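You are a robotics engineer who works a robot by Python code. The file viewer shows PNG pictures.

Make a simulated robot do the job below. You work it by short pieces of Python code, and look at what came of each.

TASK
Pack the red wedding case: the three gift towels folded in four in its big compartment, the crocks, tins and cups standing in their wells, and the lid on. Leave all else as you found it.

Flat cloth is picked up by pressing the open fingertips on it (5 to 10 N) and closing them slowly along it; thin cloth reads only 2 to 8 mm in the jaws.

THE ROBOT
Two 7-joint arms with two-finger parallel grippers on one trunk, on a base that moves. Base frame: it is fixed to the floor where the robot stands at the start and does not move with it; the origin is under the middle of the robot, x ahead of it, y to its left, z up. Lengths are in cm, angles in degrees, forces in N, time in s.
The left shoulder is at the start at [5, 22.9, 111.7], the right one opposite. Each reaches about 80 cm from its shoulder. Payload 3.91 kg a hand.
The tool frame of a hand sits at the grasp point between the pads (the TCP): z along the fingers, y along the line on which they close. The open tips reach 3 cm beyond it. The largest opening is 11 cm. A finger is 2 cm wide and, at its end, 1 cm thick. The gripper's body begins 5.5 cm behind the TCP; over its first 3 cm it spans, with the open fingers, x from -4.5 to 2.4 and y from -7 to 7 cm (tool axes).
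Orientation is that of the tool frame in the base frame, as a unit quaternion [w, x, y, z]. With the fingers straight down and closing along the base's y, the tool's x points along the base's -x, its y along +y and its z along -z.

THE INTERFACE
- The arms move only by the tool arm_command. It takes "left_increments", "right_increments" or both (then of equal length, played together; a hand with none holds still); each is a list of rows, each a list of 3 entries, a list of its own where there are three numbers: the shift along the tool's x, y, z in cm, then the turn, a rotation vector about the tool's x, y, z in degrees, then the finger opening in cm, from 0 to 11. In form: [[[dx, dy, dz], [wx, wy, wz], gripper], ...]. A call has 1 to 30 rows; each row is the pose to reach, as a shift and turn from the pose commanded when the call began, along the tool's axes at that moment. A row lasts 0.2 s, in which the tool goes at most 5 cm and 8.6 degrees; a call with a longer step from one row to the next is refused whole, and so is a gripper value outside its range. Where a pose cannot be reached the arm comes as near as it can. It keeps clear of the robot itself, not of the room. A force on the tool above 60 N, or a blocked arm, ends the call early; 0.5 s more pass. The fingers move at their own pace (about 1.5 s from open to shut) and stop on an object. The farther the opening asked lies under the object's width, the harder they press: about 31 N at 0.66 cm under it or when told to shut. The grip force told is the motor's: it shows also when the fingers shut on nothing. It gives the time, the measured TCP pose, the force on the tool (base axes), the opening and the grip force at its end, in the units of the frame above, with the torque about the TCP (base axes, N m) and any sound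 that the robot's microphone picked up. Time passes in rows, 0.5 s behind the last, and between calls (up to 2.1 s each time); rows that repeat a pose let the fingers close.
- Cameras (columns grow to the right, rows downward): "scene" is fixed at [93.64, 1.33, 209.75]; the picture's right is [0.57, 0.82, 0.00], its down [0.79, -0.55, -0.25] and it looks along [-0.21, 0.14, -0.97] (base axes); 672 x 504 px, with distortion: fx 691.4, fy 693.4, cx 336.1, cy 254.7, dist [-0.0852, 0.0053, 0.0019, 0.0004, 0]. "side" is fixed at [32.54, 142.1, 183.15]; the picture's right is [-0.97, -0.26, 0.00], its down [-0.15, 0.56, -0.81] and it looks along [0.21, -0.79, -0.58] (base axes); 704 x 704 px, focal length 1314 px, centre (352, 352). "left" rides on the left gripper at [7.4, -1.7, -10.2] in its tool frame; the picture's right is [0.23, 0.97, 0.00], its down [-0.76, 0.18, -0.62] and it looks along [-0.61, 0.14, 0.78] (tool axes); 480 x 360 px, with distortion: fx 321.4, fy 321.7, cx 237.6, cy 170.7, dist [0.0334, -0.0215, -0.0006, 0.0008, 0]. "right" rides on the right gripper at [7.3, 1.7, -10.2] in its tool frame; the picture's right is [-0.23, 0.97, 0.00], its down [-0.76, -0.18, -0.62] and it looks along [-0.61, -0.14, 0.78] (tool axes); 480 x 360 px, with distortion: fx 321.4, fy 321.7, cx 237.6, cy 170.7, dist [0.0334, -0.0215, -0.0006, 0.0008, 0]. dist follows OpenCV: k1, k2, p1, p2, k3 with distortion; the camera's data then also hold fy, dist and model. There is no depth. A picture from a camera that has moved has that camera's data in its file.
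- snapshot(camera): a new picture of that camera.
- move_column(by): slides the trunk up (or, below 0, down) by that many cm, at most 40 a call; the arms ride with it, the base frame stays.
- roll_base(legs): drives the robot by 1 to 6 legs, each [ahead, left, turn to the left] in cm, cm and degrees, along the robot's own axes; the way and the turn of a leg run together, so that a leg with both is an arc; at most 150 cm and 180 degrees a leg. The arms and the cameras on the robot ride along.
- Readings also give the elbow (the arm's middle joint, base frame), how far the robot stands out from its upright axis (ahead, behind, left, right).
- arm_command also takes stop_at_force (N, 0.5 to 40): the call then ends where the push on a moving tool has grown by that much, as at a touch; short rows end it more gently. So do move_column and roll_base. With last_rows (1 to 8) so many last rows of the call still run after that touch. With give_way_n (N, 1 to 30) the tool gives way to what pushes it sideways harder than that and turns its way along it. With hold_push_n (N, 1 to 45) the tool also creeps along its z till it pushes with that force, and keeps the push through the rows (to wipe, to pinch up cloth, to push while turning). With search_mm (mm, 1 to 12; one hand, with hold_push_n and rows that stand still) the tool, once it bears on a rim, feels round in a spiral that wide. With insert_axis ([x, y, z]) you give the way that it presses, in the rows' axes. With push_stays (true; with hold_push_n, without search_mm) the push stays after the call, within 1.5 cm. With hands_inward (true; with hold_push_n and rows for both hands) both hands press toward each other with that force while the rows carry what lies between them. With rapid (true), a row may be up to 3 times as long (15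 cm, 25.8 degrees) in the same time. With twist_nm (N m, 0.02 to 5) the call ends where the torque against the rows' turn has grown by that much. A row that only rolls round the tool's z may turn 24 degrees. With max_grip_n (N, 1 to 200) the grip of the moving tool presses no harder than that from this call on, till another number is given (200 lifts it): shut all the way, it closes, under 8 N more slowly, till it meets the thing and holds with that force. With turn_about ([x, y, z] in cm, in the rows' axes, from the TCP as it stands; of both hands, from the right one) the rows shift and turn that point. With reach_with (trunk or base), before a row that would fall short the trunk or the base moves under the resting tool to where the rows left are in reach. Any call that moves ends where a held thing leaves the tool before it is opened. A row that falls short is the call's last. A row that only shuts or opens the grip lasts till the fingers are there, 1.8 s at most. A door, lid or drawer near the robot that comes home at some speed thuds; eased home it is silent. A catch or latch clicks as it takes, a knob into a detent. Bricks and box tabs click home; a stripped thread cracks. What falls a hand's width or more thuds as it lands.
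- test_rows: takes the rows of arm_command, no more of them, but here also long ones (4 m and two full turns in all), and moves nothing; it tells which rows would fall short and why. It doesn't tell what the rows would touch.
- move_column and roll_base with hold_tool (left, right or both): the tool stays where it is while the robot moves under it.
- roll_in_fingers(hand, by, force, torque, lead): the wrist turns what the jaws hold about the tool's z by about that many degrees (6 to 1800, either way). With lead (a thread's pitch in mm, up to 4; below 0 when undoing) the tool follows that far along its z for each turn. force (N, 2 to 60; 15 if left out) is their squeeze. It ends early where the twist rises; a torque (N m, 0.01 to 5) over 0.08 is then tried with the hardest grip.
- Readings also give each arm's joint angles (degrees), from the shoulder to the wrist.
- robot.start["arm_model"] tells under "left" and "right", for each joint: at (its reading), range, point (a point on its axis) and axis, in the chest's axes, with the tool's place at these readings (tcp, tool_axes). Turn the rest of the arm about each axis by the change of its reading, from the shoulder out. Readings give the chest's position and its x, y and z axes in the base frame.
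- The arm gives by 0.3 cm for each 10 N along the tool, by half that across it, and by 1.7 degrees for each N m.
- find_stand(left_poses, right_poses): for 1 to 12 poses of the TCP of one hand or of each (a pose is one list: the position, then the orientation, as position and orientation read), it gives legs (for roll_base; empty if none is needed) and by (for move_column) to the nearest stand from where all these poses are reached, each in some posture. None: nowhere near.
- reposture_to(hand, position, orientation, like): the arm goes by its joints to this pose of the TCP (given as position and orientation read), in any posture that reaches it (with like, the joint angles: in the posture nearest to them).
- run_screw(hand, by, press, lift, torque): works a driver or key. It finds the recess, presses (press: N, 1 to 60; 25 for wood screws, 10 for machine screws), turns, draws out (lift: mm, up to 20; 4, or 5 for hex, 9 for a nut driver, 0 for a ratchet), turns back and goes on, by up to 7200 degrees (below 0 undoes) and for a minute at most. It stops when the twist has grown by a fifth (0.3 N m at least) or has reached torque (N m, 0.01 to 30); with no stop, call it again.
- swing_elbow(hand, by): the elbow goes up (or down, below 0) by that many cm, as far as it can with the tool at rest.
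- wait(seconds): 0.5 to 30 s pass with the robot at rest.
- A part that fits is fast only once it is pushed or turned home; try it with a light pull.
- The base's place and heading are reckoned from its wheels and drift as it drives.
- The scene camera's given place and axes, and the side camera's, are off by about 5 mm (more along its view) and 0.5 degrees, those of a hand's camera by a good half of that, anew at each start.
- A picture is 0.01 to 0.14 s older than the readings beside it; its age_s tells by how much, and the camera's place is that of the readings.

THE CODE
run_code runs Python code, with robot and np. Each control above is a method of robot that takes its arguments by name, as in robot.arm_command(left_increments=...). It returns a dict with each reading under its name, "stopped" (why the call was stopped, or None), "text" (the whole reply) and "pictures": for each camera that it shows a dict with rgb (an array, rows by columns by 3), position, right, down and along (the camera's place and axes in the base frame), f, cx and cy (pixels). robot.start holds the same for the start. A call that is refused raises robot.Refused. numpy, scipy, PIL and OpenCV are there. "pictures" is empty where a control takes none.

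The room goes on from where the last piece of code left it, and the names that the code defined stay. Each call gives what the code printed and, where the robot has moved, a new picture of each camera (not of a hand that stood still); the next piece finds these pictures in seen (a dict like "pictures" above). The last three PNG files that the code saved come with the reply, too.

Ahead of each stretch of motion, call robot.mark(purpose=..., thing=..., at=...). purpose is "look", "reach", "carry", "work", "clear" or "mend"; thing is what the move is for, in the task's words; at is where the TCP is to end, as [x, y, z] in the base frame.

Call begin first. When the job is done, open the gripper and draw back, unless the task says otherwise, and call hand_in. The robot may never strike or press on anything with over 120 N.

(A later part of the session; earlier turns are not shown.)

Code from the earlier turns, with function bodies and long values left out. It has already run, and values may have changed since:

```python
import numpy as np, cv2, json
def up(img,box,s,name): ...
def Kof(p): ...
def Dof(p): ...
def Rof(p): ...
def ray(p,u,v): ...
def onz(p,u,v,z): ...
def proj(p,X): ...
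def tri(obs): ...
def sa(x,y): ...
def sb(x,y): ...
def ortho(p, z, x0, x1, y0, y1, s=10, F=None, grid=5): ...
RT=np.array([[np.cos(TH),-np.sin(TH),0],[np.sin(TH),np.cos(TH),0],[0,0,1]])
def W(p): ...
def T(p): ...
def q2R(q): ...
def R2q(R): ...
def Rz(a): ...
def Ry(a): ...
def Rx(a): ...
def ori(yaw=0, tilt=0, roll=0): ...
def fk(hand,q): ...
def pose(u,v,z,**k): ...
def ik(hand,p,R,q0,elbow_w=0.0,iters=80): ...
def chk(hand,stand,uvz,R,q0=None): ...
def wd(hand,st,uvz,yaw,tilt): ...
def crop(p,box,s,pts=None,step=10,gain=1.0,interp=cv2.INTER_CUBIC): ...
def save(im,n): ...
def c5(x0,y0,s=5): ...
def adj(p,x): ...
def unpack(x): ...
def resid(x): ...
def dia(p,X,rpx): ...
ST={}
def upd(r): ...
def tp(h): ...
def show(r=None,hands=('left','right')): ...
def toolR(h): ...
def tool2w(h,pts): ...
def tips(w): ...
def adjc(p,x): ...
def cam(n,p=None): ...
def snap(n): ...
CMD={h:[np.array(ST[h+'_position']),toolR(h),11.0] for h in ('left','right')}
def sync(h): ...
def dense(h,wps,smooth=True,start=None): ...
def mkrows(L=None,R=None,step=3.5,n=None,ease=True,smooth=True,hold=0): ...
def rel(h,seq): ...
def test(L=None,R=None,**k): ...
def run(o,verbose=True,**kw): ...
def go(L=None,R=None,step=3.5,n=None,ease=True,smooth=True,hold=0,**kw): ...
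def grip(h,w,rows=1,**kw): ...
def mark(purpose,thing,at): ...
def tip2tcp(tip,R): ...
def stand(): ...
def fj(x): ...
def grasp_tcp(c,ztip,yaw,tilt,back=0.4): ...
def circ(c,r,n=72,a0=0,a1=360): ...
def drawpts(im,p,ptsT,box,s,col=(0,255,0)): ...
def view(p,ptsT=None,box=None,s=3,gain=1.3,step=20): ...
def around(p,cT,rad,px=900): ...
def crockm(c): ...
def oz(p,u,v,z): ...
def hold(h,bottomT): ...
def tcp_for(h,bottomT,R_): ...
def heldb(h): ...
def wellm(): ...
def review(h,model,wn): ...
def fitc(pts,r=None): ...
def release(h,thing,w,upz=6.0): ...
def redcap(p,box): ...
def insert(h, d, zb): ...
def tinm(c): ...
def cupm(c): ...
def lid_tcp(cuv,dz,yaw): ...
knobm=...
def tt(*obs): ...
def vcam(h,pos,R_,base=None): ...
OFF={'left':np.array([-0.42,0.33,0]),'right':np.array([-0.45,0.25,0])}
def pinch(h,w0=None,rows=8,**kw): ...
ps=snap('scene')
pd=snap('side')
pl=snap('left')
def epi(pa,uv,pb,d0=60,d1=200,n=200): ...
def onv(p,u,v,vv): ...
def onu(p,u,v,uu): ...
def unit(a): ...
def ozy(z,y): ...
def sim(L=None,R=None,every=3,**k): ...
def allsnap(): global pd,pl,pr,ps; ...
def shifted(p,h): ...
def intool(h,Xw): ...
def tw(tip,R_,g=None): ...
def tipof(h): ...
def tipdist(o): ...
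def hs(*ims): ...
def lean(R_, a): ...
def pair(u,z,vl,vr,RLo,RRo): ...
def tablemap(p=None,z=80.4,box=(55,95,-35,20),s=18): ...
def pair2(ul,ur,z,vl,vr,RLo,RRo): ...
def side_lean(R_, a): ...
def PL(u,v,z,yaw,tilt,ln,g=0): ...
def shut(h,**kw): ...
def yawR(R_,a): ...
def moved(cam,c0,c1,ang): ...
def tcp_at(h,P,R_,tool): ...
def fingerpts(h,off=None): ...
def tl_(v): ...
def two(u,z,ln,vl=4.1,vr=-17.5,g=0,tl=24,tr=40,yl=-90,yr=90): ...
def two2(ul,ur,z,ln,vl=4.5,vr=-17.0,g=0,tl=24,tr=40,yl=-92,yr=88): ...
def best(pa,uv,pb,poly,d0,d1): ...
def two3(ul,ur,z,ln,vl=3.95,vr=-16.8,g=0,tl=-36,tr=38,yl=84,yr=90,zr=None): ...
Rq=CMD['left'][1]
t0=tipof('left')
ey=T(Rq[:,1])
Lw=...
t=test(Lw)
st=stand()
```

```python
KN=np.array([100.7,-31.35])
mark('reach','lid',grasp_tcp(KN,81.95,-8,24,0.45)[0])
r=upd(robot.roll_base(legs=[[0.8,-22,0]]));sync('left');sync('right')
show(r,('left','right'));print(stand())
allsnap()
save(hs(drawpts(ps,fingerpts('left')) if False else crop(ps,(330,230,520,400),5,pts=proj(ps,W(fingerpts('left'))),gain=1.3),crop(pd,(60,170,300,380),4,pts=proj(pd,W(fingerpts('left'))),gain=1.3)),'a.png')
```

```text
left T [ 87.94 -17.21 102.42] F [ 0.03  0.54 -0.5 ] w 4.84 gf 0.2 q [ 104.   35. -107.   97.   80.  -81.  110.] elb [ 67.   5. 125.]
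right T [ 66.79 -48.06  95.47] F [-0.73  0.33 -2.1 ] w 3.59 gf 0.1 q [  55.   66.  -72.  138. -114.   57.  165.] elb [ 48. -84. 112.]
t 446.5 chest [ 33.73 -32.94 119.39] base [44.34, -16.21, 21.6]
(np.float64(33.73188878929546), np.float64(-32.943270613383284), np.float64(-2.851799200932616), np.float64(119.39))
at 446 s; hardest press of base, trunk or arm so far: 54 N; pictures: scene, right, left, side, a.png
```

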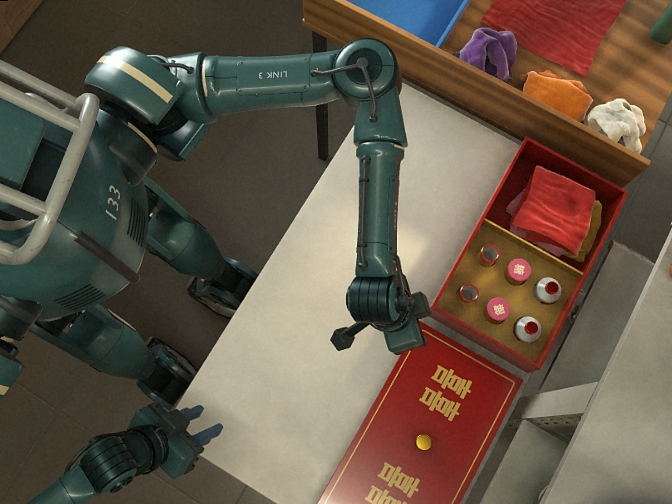

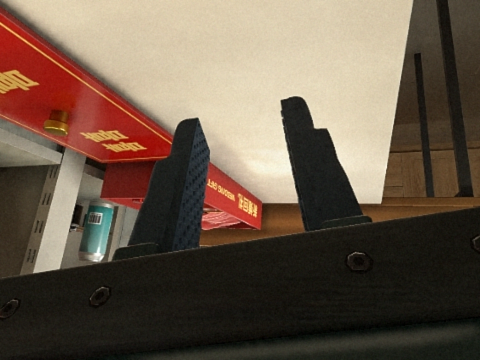

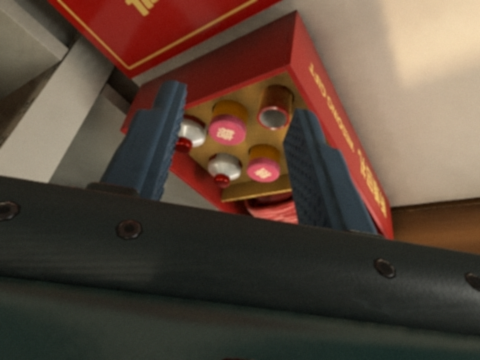

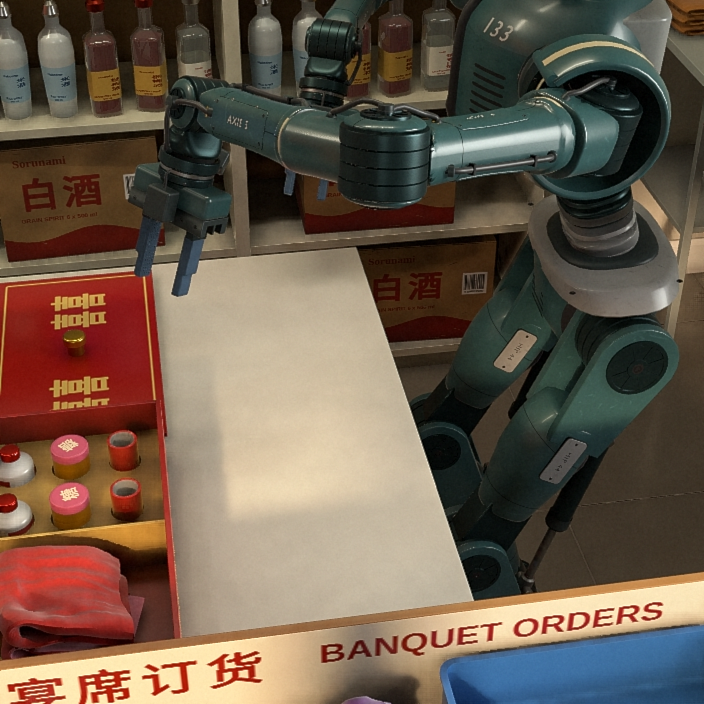

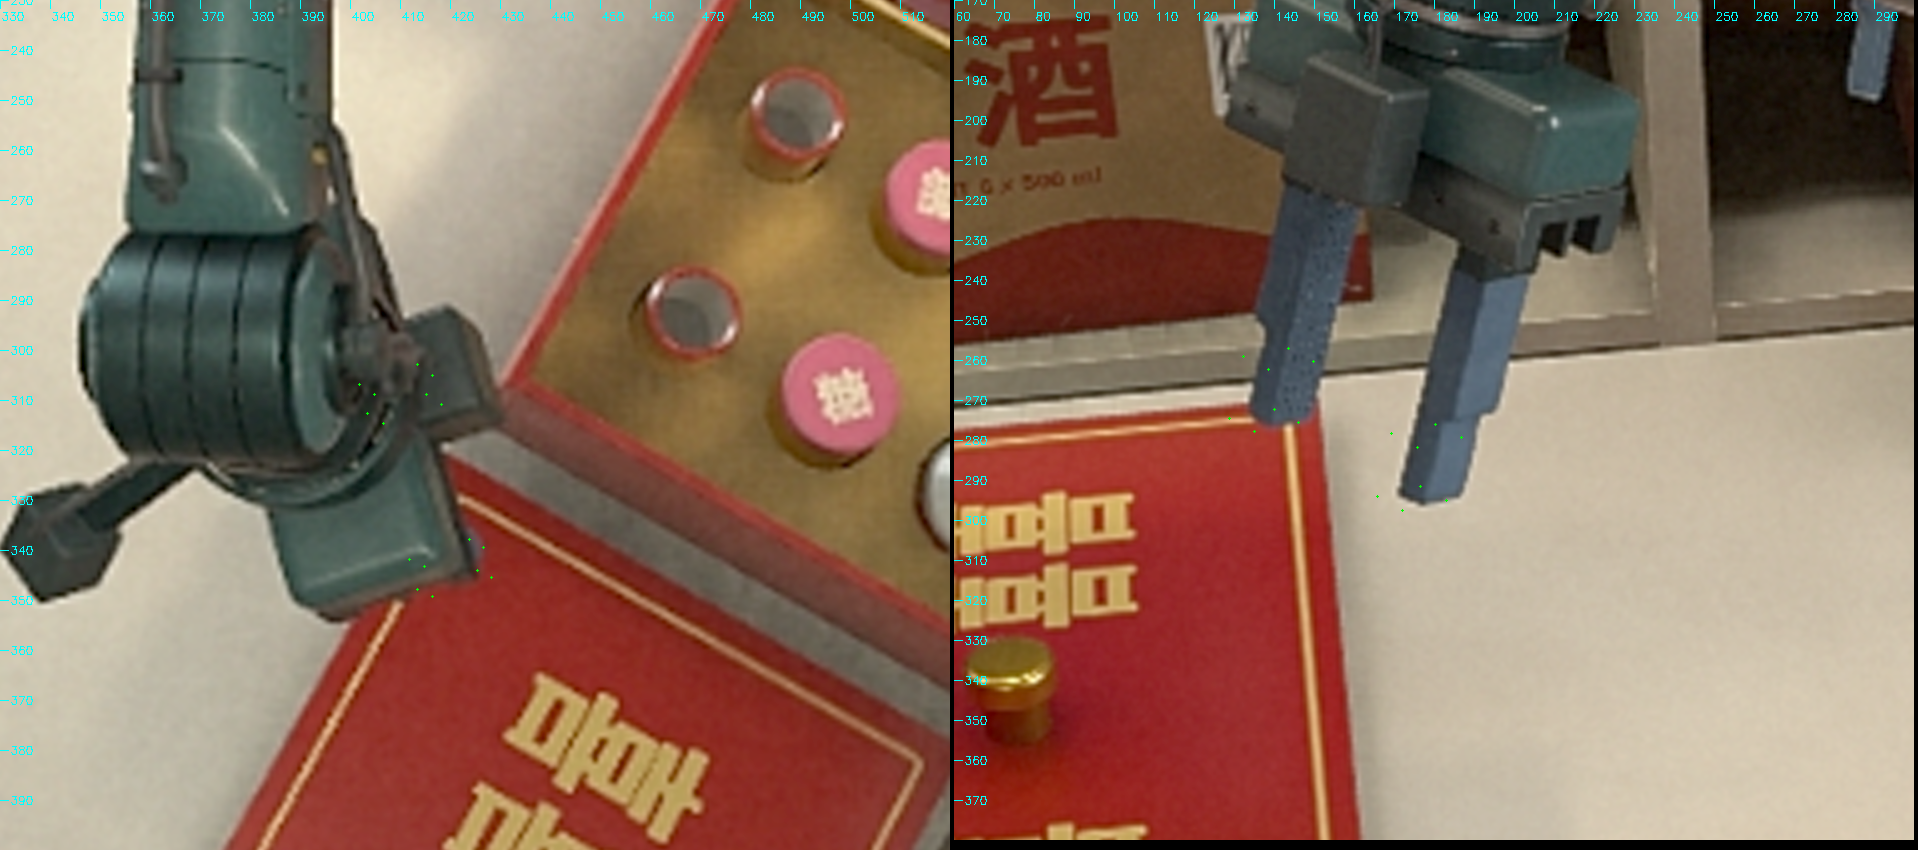

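```python
OFF['left']=np.array([0.1,0.2,0.0])
YAW,TILT=-8,24
Pg,Rg=grasp_tcp(KN+OFF['left'][:2],81.95,YAW,TILT,0.45)
ez=T(Rg[:,2])
Lw=[(np.array([93.5,-26.5,97.5]),ori(15,20),5.8),(Pg-ez*4.5,Rg,5.8)]
t=test(Lw+[(Pg,Rg,5.8)]);sim(Lw+[(Pg,Rg,5.8)],every=4)
if 'every row is in reach' in t['text']:
    r=go(Lw,step=3)
    allsnap()
    q=shifted(pl,'left')
    save(hs(crop(pl,(120,0,360,200),4,pts=proj(q,W(knobm(KN))),gain=1.3,step=20),crop(pd,(30,250,150,380),6,pts=np.vstack([proj(pd,W(fingerpts('left'))),proj(pd,W(knobm(KN)))]),gain=1.3)),'a.png')
```

```text
test 10 rows: every row is in reach
l 3 [ 92. -25.  99.] q [ 93.  22. -99.  80.  74. -79.  85.] el [ 70.  -2. 121.] wr [ 86. -27. 117.] 0.0 0.0
l 7 [ 98. -31.  89.] q [ 75.  10. -88.  56.  60. -64.  47.] el [ 70.  -9. 111.] wr [ 90. -30. 106.] 0.0 0.0
l 9 [100. -31.  85.] q [ 71.   3. -87.  40.  60. -57.  39.] el [ 69. -12. 109.] wr [ 92. -30. 102.] 0.0 0.0
left T [ 98.21 -30.89  88.8 ] F [ 0.03  0.31 -0.5 ] w 5.83 gf 0.0 q [  85.    8. -108.   56.   77.  -55.   51.] elb [ 71.  -9. 116.]
t 449.0 chest [ 33.74 -32.98 118.95] base [44.35, -16.24, 21.6]
  | left joints allow a turn about the tool's z of: [220.0, -120.0] | hardest press of base, trunk or arm so far: 54 N
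at 449 s; hardest press of base, trunk or arm so far: 54 N; pictures: scene, left, side, a.png
```

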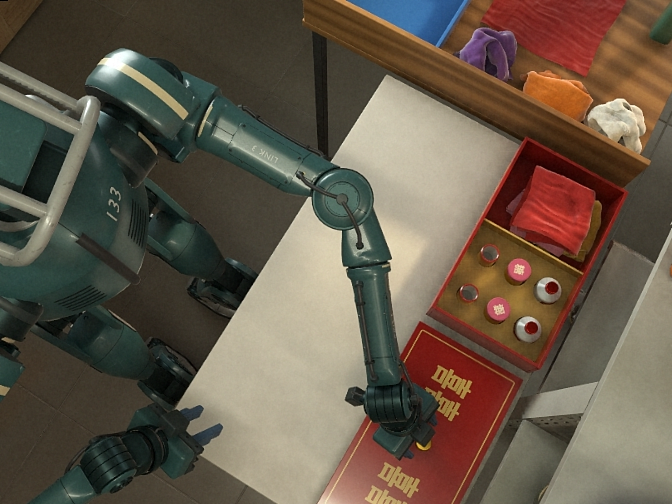

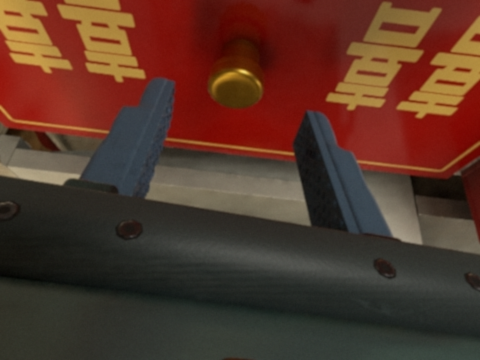

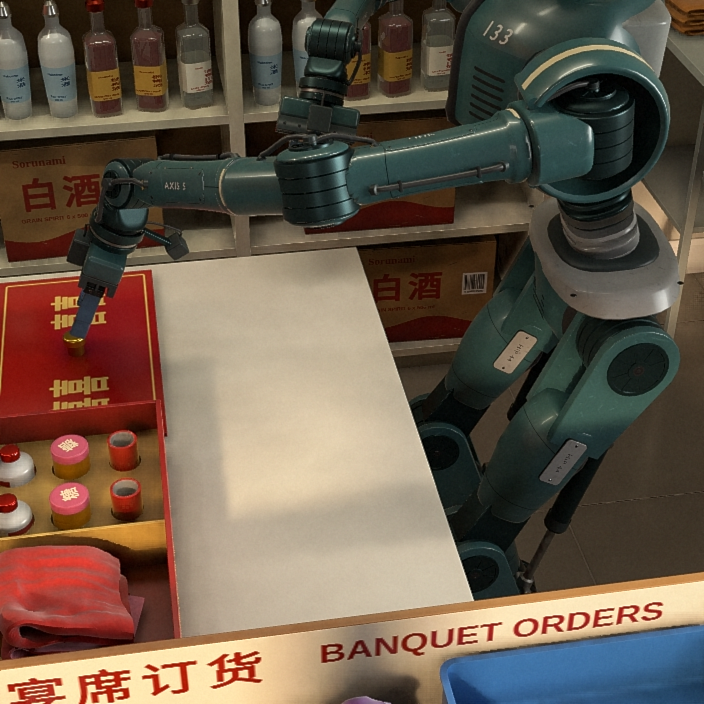

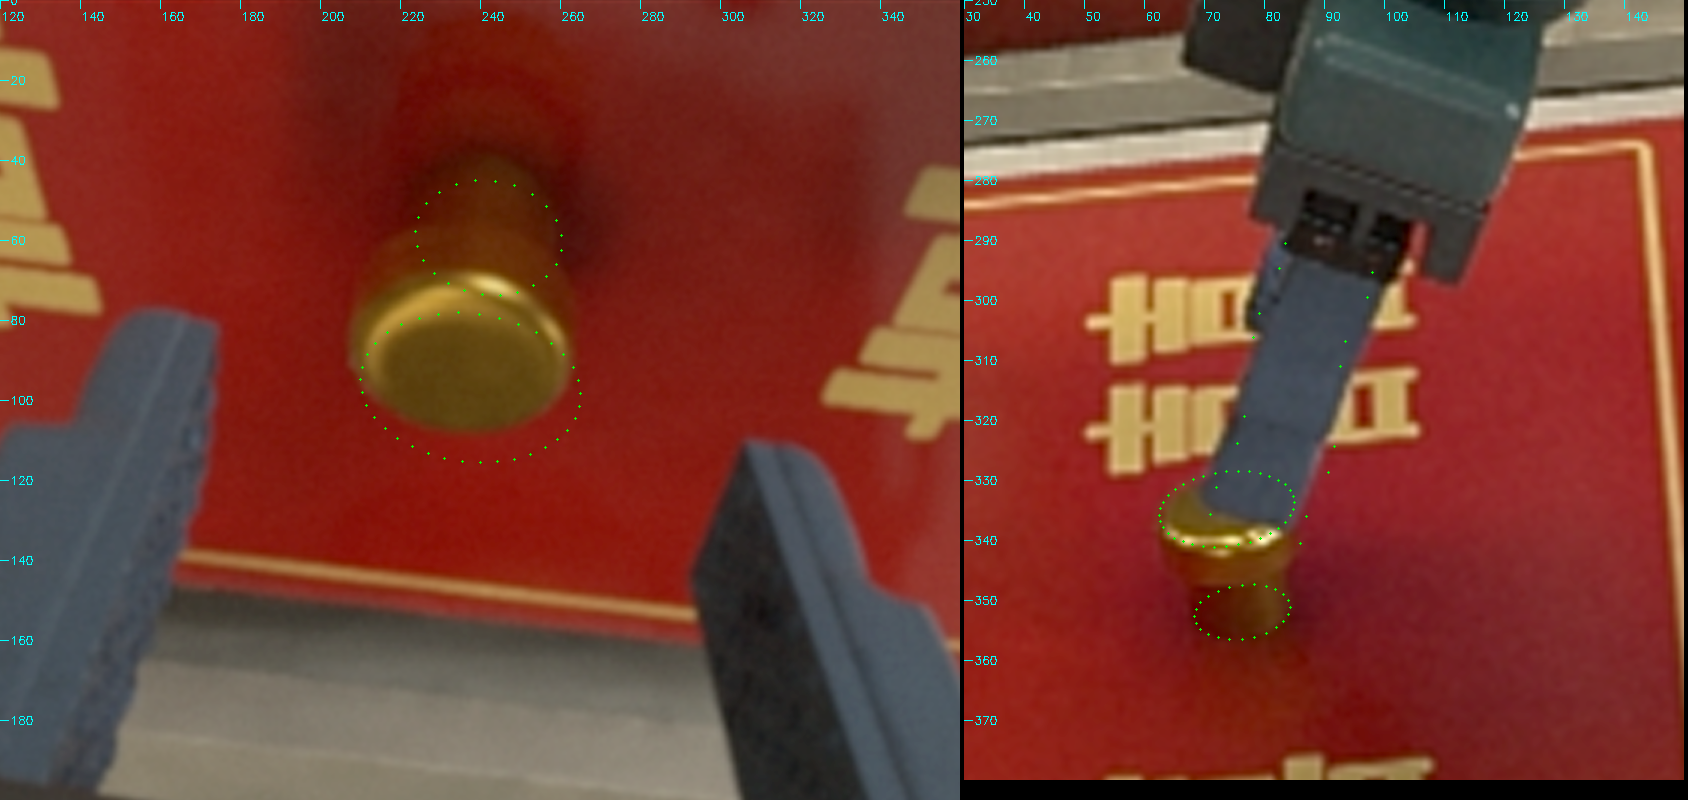

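```python
OFF['left']=np.array([-0.25,0.12,0.0])
Pg,Rg=grasp_tcp(KN+OFF['left'][:2],82.1,YAW,TILT,0.58)
r=go([(Pg-ez*2.0,Rg,5.2),(Pg,Rg,4.4)],n=5)
r=run({'left':[(W(Pg),Rg,3.4),(W(Pg),Rg,0),(W(Pg),Rg,0)]},max_grip_n=200)
print(tipof('left'))
allsnap()
q=shifted(pl,'left')
save(hs(crop(pl,(120,20,360,220),4,pts=proj(q,W(knobm(KN))),gain=1.3,step=20),crop(pd,(30,270,150,400),6,gain=1.3)),'a.png')
pl_g,ps_g,pd_g=pl,ps,pd
```

```text
left T [ 99.81 -31.18  84.83] F [-0.06  0.36 -0.6 ] w 4.29 gf 0.0 q [  79.    3. -106.   42.   78.  -52.   43.] elb [ 70. -12. 112.]
t 450.9 chest [ 33.75 -32.98 118.95] base [44.35, -16.24, 21.6]
  | left joints allow a turn about the tool's z of: [210.0, -130.0] | hardest press of base, trunk or arm so far: 54 N
left T [ 99.8  -31.19  84.82] F [-0.02  0.45 -0.5 ] w 2.9 gf 30.9 q [  78.    3. -106.   42.   78.  -52.   43.] elb [ 70. -12. 112.]
t 452.1 chest [ 33.74 -32.97 118.95] base [44.36, -16.24, 21.6]
  | left joints allow a turn about the tool's z of: [210.0, -130.0] | hardest press of base, trunk or arm so far: 54 N
[101.   -31.36  82.07]
at 452 s; hardest press of base, trunk or arm so far: 54 N; pictures: scene, left, side, a.png
```

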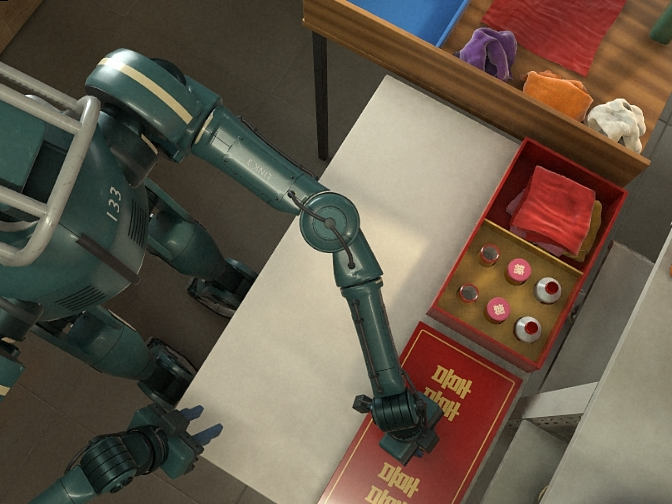

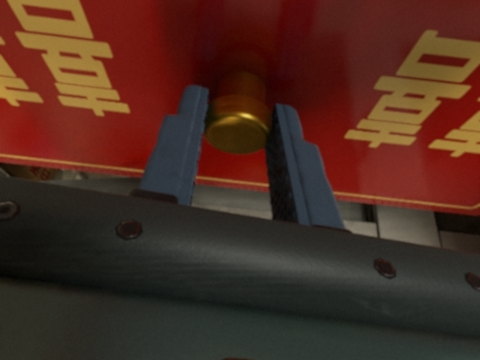

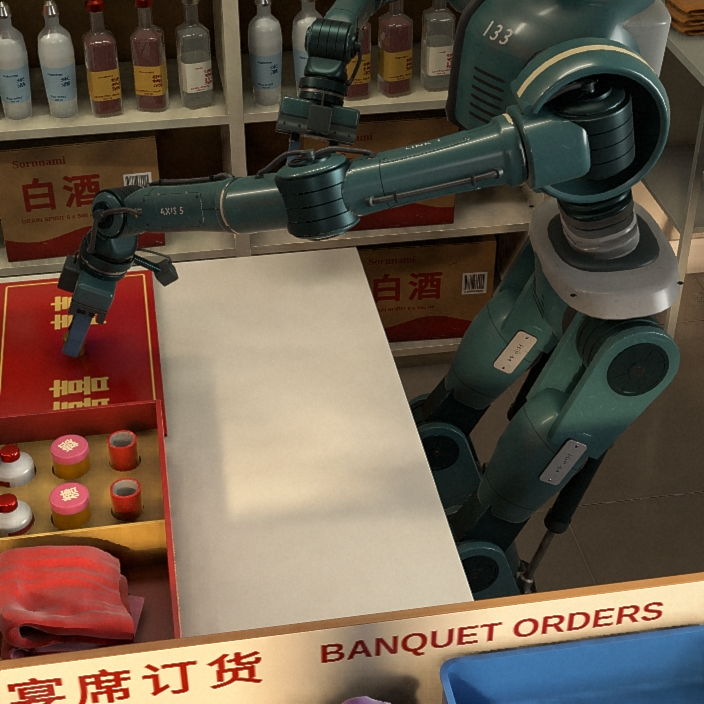

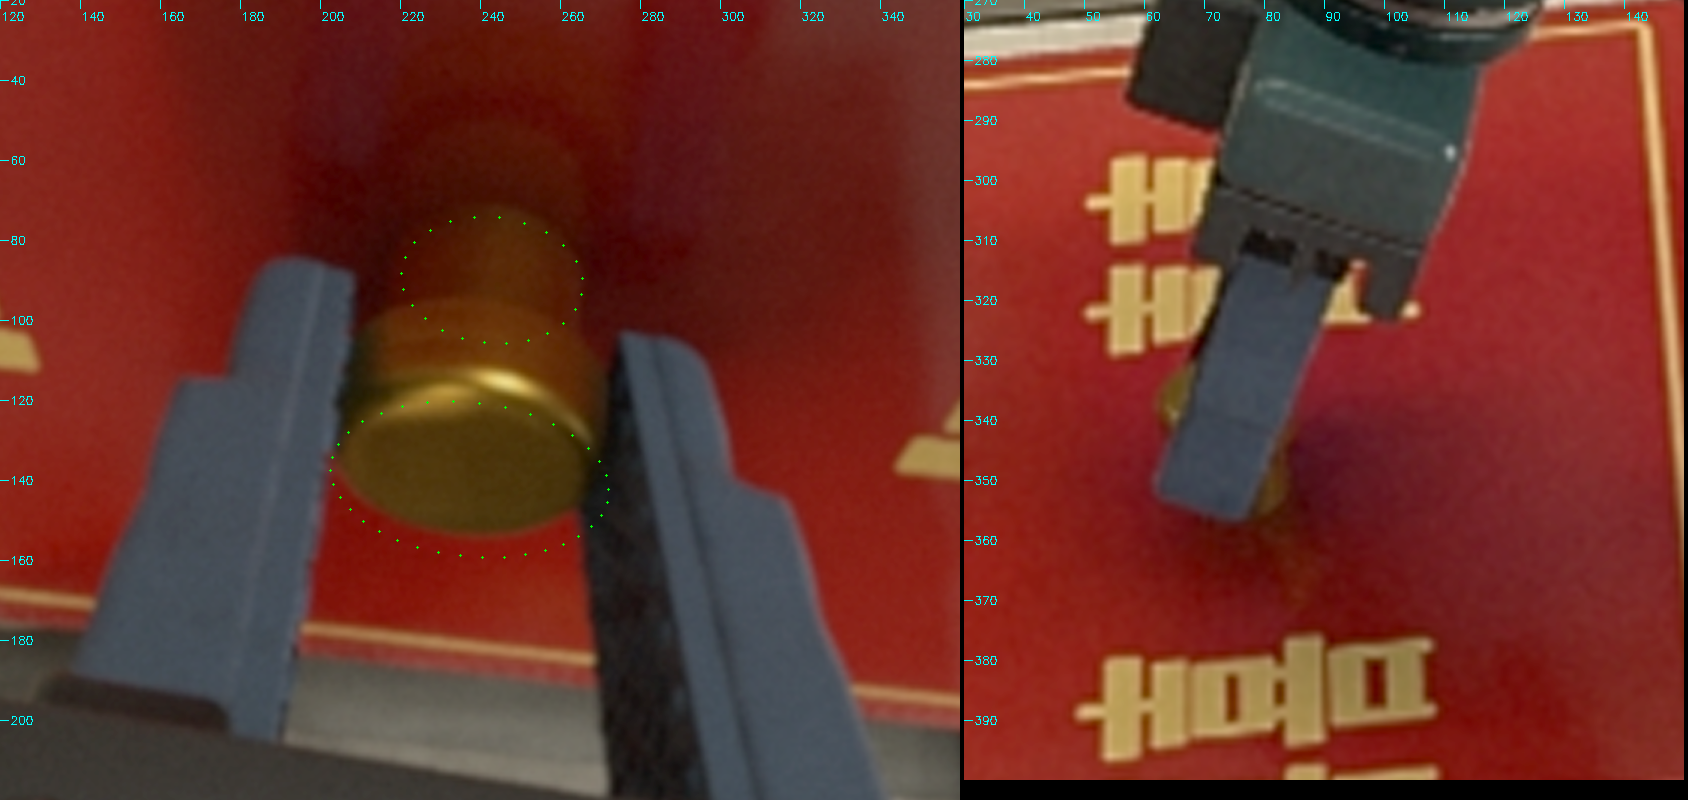

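```python
DL=np.array([0.3,40.3,0])
Lw=[(Pg+[0,0,5],Rg,0),(Pg+[-0.1,0.6,10.2],Rg,0),(Pg+[-0.2,6,12.2],Rg,0),(Pg+[0,20,12.5],Rg,0),(Pg+[0.2,35,12],Rg,0),(Pg+DL+[0,0,10.0],Rg,0)]
t=test(Lw+[(Pg+DL+[0,0,6.8],Rg,0)]);sim(Lw+[(Pg+DL+[0,0,6.8],Rg,0)],every=4)
if 'every row is in reach' in t['text']:
    mark('carry','lid',Pg+DL+[0,0,7.2])
    r=go(Lw,step=2.6)
    allsnap()
    save(hs(tablemap(ps,91.15,(86,116,-14,32),20),tablemap(pd,91.15,(86,116,-14,32),20)),'a.png')
```

```text
test 17 rows: every row is in reach
l 3 [100. -30.  96.] q [ 81.  11. -86.  56.  65. -70.  43.] el [ 71.  -8. 115.] wr [ 92. -29. 113.] 0.0 0.0
l 7 [100. -16.  97.] q [ 82.  32. -83.  69.  69. -69.  34.] el [ 68.   3. 115.] wr [ 92. -15. 115.] 0.0 0.0
l 11 [100.  -2.  97.] q [ 80.  45. -80.  66.  76. -66.  17.] el [ 64.   9. 115.] wr [ 92.  -1. 115.] 0.0 0.0
l 15 [100.   9.  93.] q [ 75.  48. -77.  50.  83. -61.  -5.] el [ 63.  10. 114.] wr [ 92.  10. 111.] 0.0 0.0
l 16 [100.   9.  92.] q [ 74.  47. -77.  48.  84. -59.  -6.] el [ 63.  10. 113.] wr [ 92.  10. 109.] 0.0 0.0
left T [100.15   9.12  94.75] F [ 0.03  0.31 -3.6 ] w 2.9 gf 31.4 q [ 86.  49. -99.  50.  98. -56.  -4.] elb [ 63.  10. 117.]
t 456.8 chest [ 33.78 -32.96 118.99] base [44.36, -16.24, 21.6]
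  | left joints allow a turn about the tool's z of: [160.0, -180.0] | hardest press of base, trunk or arm so far: 54 N
at 457 s; hardest press of base, trunk or arm so far: 54 N; pictures: scene, left, side, a.png
```

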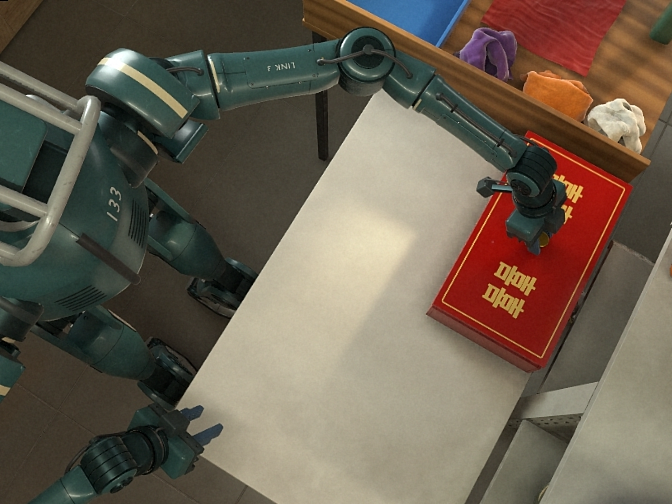

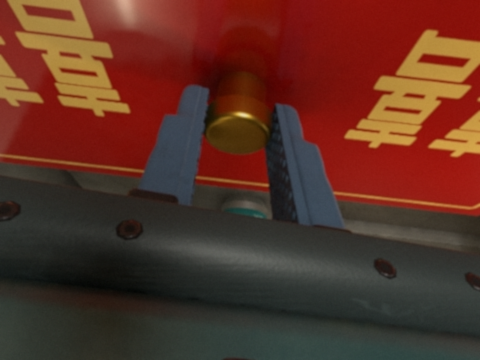

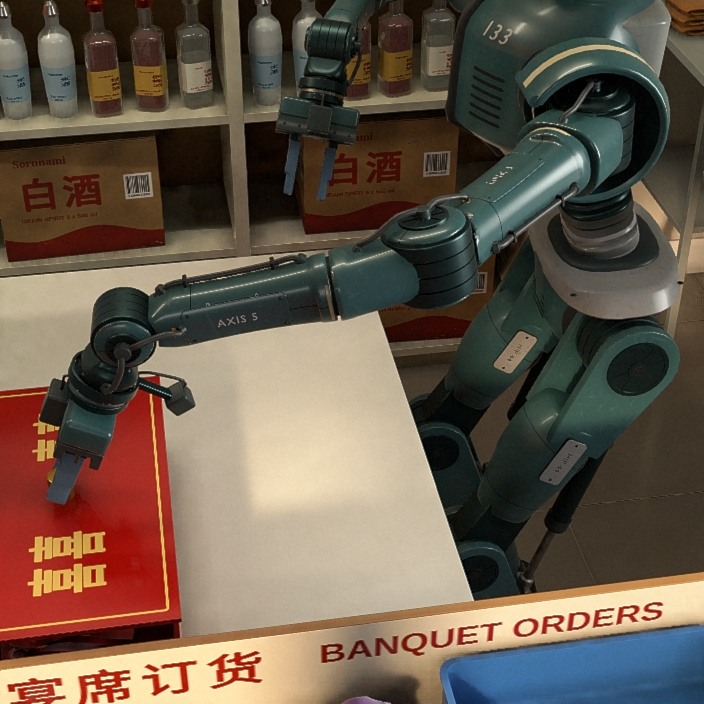

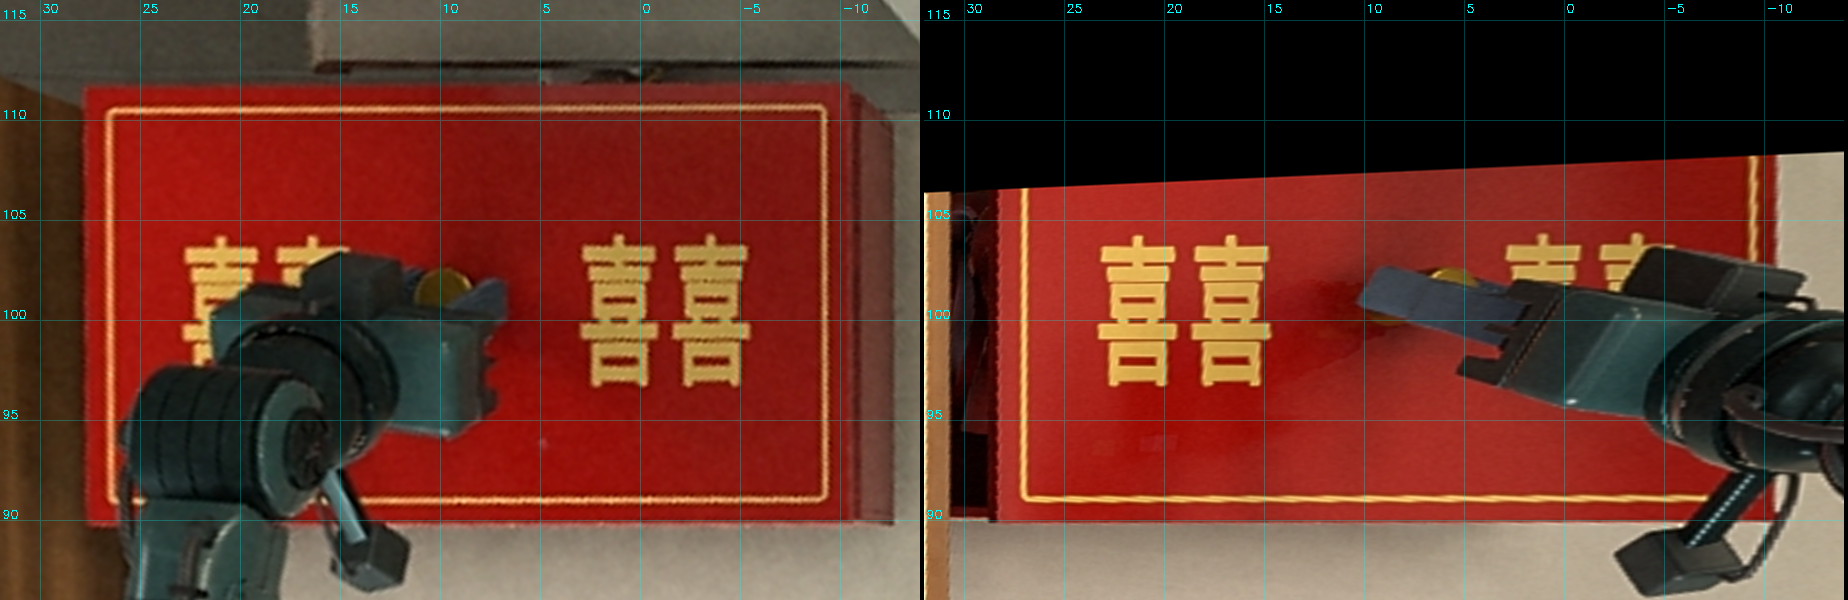

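```python
def prof(p,z,axis,a0,a1,b0,b1,n=None):
    a=np.arange(a0,a1,0.05);b=np.linspace(b0,b1,40)
    A,B=np.meshgrid(a,b)
    P=np.stack([A.ravel(),B.ravel(),np.full(A.size,z)],1) if axis=='u' else np.stack([B.ravel(),A.ravel(),np.full(A.size,z)],1)
    uv=proj(p,W(P)).astype(np.float32)
    im=cv2.remap(p['rgb'].astype(np.float32),uv[:,0].reshape(A.shape),uv[:,1].reshape(A.shape),cv2.INTER_LINEAR)
    return a,im.mean(0)
def plot(rows,name):
    ims=[]
    for title,curves in rows:
        im=np.full((260,480,3),255,np.uint8);a=curves[0][0]
        X=lambda x:((x-a[0])/(a[-1]-a[0])*470+5)
        for x in np.arange(np.ceil(a[0]*2)/2,a[-1],0.5):
            cv2.line(im,(int(X(x)),0),(int(X(x)),245),(220,220,220),1);cv2.putText(im,'%g'%x,(int(X(x))-12,256),0,0.33,(0,0,0),1)
        for (aa,c),cols in zip(curves,(((255,0,0),(0,170,0)),((130,0,160),(0,120,255)))):
            for k in (0,1): cv2.polylines(im,[np.stack([X(aa),245-c[:,k]],1).astype(np.int32)],False,cols[k],1,cv2.LINE_AA)
        cv2.putText(im,title,(5,12),0,0.45,(0,0,0),1);ims.append(im)
    save(np.vstack([np.hstack(ims[i:i+4]) for i in range(0,len(ims),4)]),name)
zl=91.05
def cmpall(zl,name):
    rows=[]
    for t_,ax,a0,a1,b0,b1 in (('near right','u',88.5,92.5,-8,-2),('near left','u',88.5,92.5,24,27),('far right','u',109.5,113.5,-8,-3),('far left','u',109.5,113.5,19,25),('right near','v',-12.5,-8,92,96),('right far','v',-12.5,-8,106,110),('left near','v',25.5,30,92,96),('left far','v',25.5,30,106,110)):
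        rows.append((t_+' (case red/green, lid purple/blue)',[prof(ps_g,87.9,ax,a0,a1,b0,b1),prof(ps,zl,ax,a0,a1,b0,b1)]))
    plot(rows,name)
cmpall(zl,'a.png')
save(hs(tablemap(pd_g,87.9,(86,110,-14,32),20),tablemap(pd_g,81.15,(86,110,-54,-8),20)),'b.png')
```

```text
at 457 s; hardest press of base, trunk or arm so far: 54 N; pictures: a.png, b.png
```

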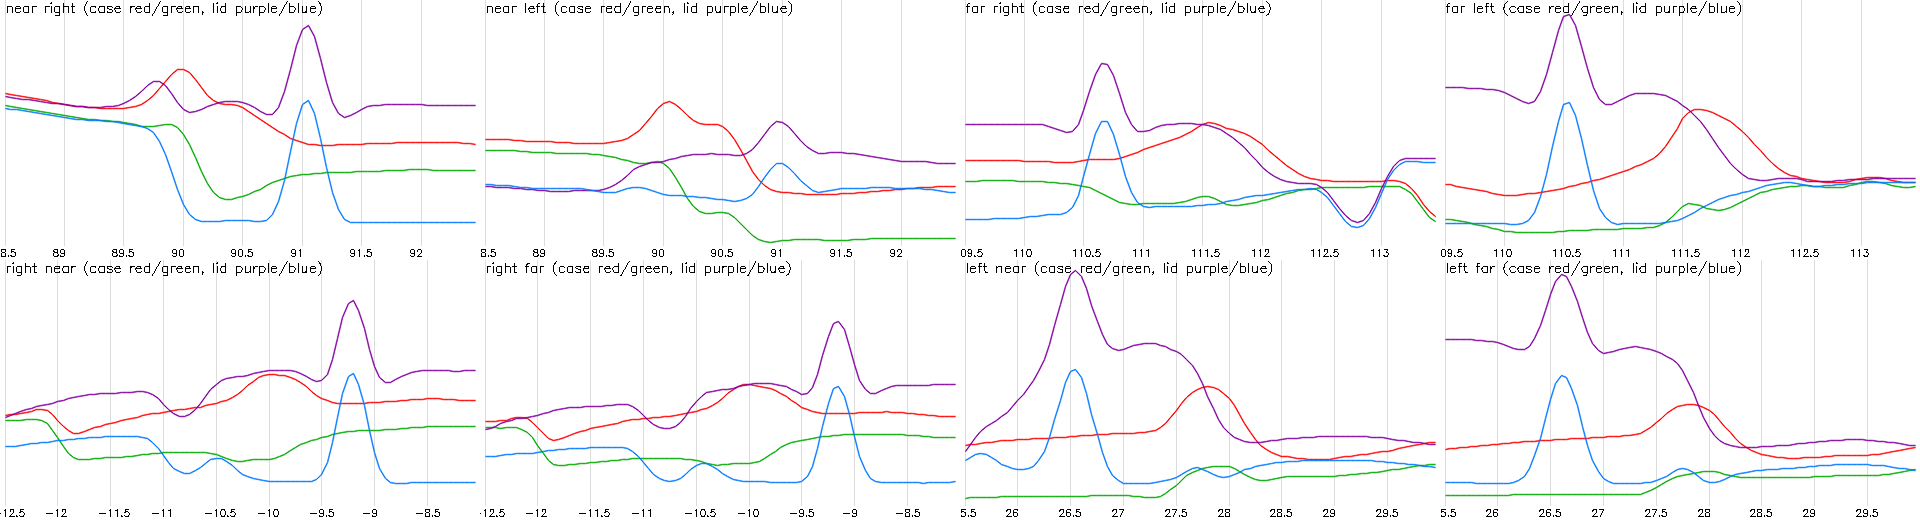

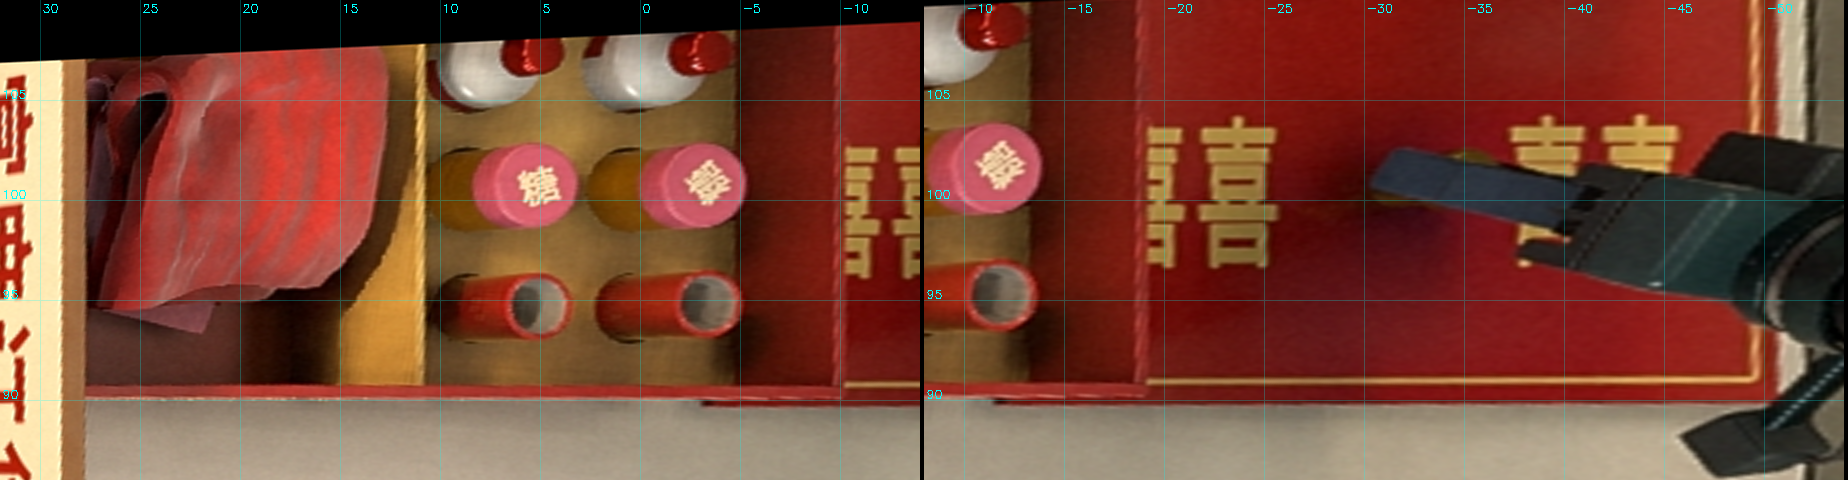

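```python
Kt=np.array([KN[0]+OFF['left'][0],KN[1]+OFF['left'][1],81.15])   # lid top centre (told) at the grasp
Q=Rz(-0.3)@Rx(0.45)
Rl=RT@Q@RT.T@Rg
def LP(dz,du=0.53,dv=40.49): return (Kt+np.array([du,dv,dz])+Q@(Pg-Kt),Rl,0)
r=go([LP(9.2),LP(8.6)],n=4)
r=go([LP(6.7)],n=7,ease=False,stop_at_force=7)
print('dz',tp('left')[2]-Pg[2],ST['left_wrist_torque'])
allsnap()
cmpall(81.15+tp('left')[2]-Pg[2],'a.png')
save(hs(crop(ps,(410,120,650,390),3.4,gain=1.3,step=0),crop(pd,(0,370,220,680),3,gain=1.3,step=0)),'b.png')
```

```text
left T [100.42   9.25  93.39] F [-0.05  0.13 -3.7 ] w 2.9 gf 30.9 q [ 85.  47. -99.  48.  98. -54.  -6.] elb [ 63.  10. 117.]
t 457.9 chest [ 33.78 -32.95 118.99] base [44.36, -16.23, 21.6]
  | left joints allow a turn about the tool's z of: [160.0, -180.0] | hardest press of base, trunk or arm so far: 54 N
STOPPED: stopped in row 7 (left hand): the force on the tool changed by as much as was asked; the commanded pose now lies on the row's line, as far along as the tool got
left T [100.38   9.3   92.18] F [ 0.24  0.77 -0.3 ] w 2.9 gf 30.9 q [ 83.  47. -98.  47.  97. -53.  -6.] elb [ 63.  10. 116.]
t 459.9 chest [ 33.75 -32.97 118.99] base [44.36, -16.23, 21.6]
  | left joints allow a turn about the tool's z of: [160.0, -180.0] | hardest press of base, trunk or arm so far: 54 N | stopped in row 7 (left hand): the force on the tool changed by as much as was asked; the commanded pose now lies on the row's line, as far along as the tool got
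dz 7.339363627072203 [0.03, -0.05, 0.04]
at 460 s; hardest press of base, trunk or arm so far: 54 N; pictures: scene, left, side, a.png, b.png
```

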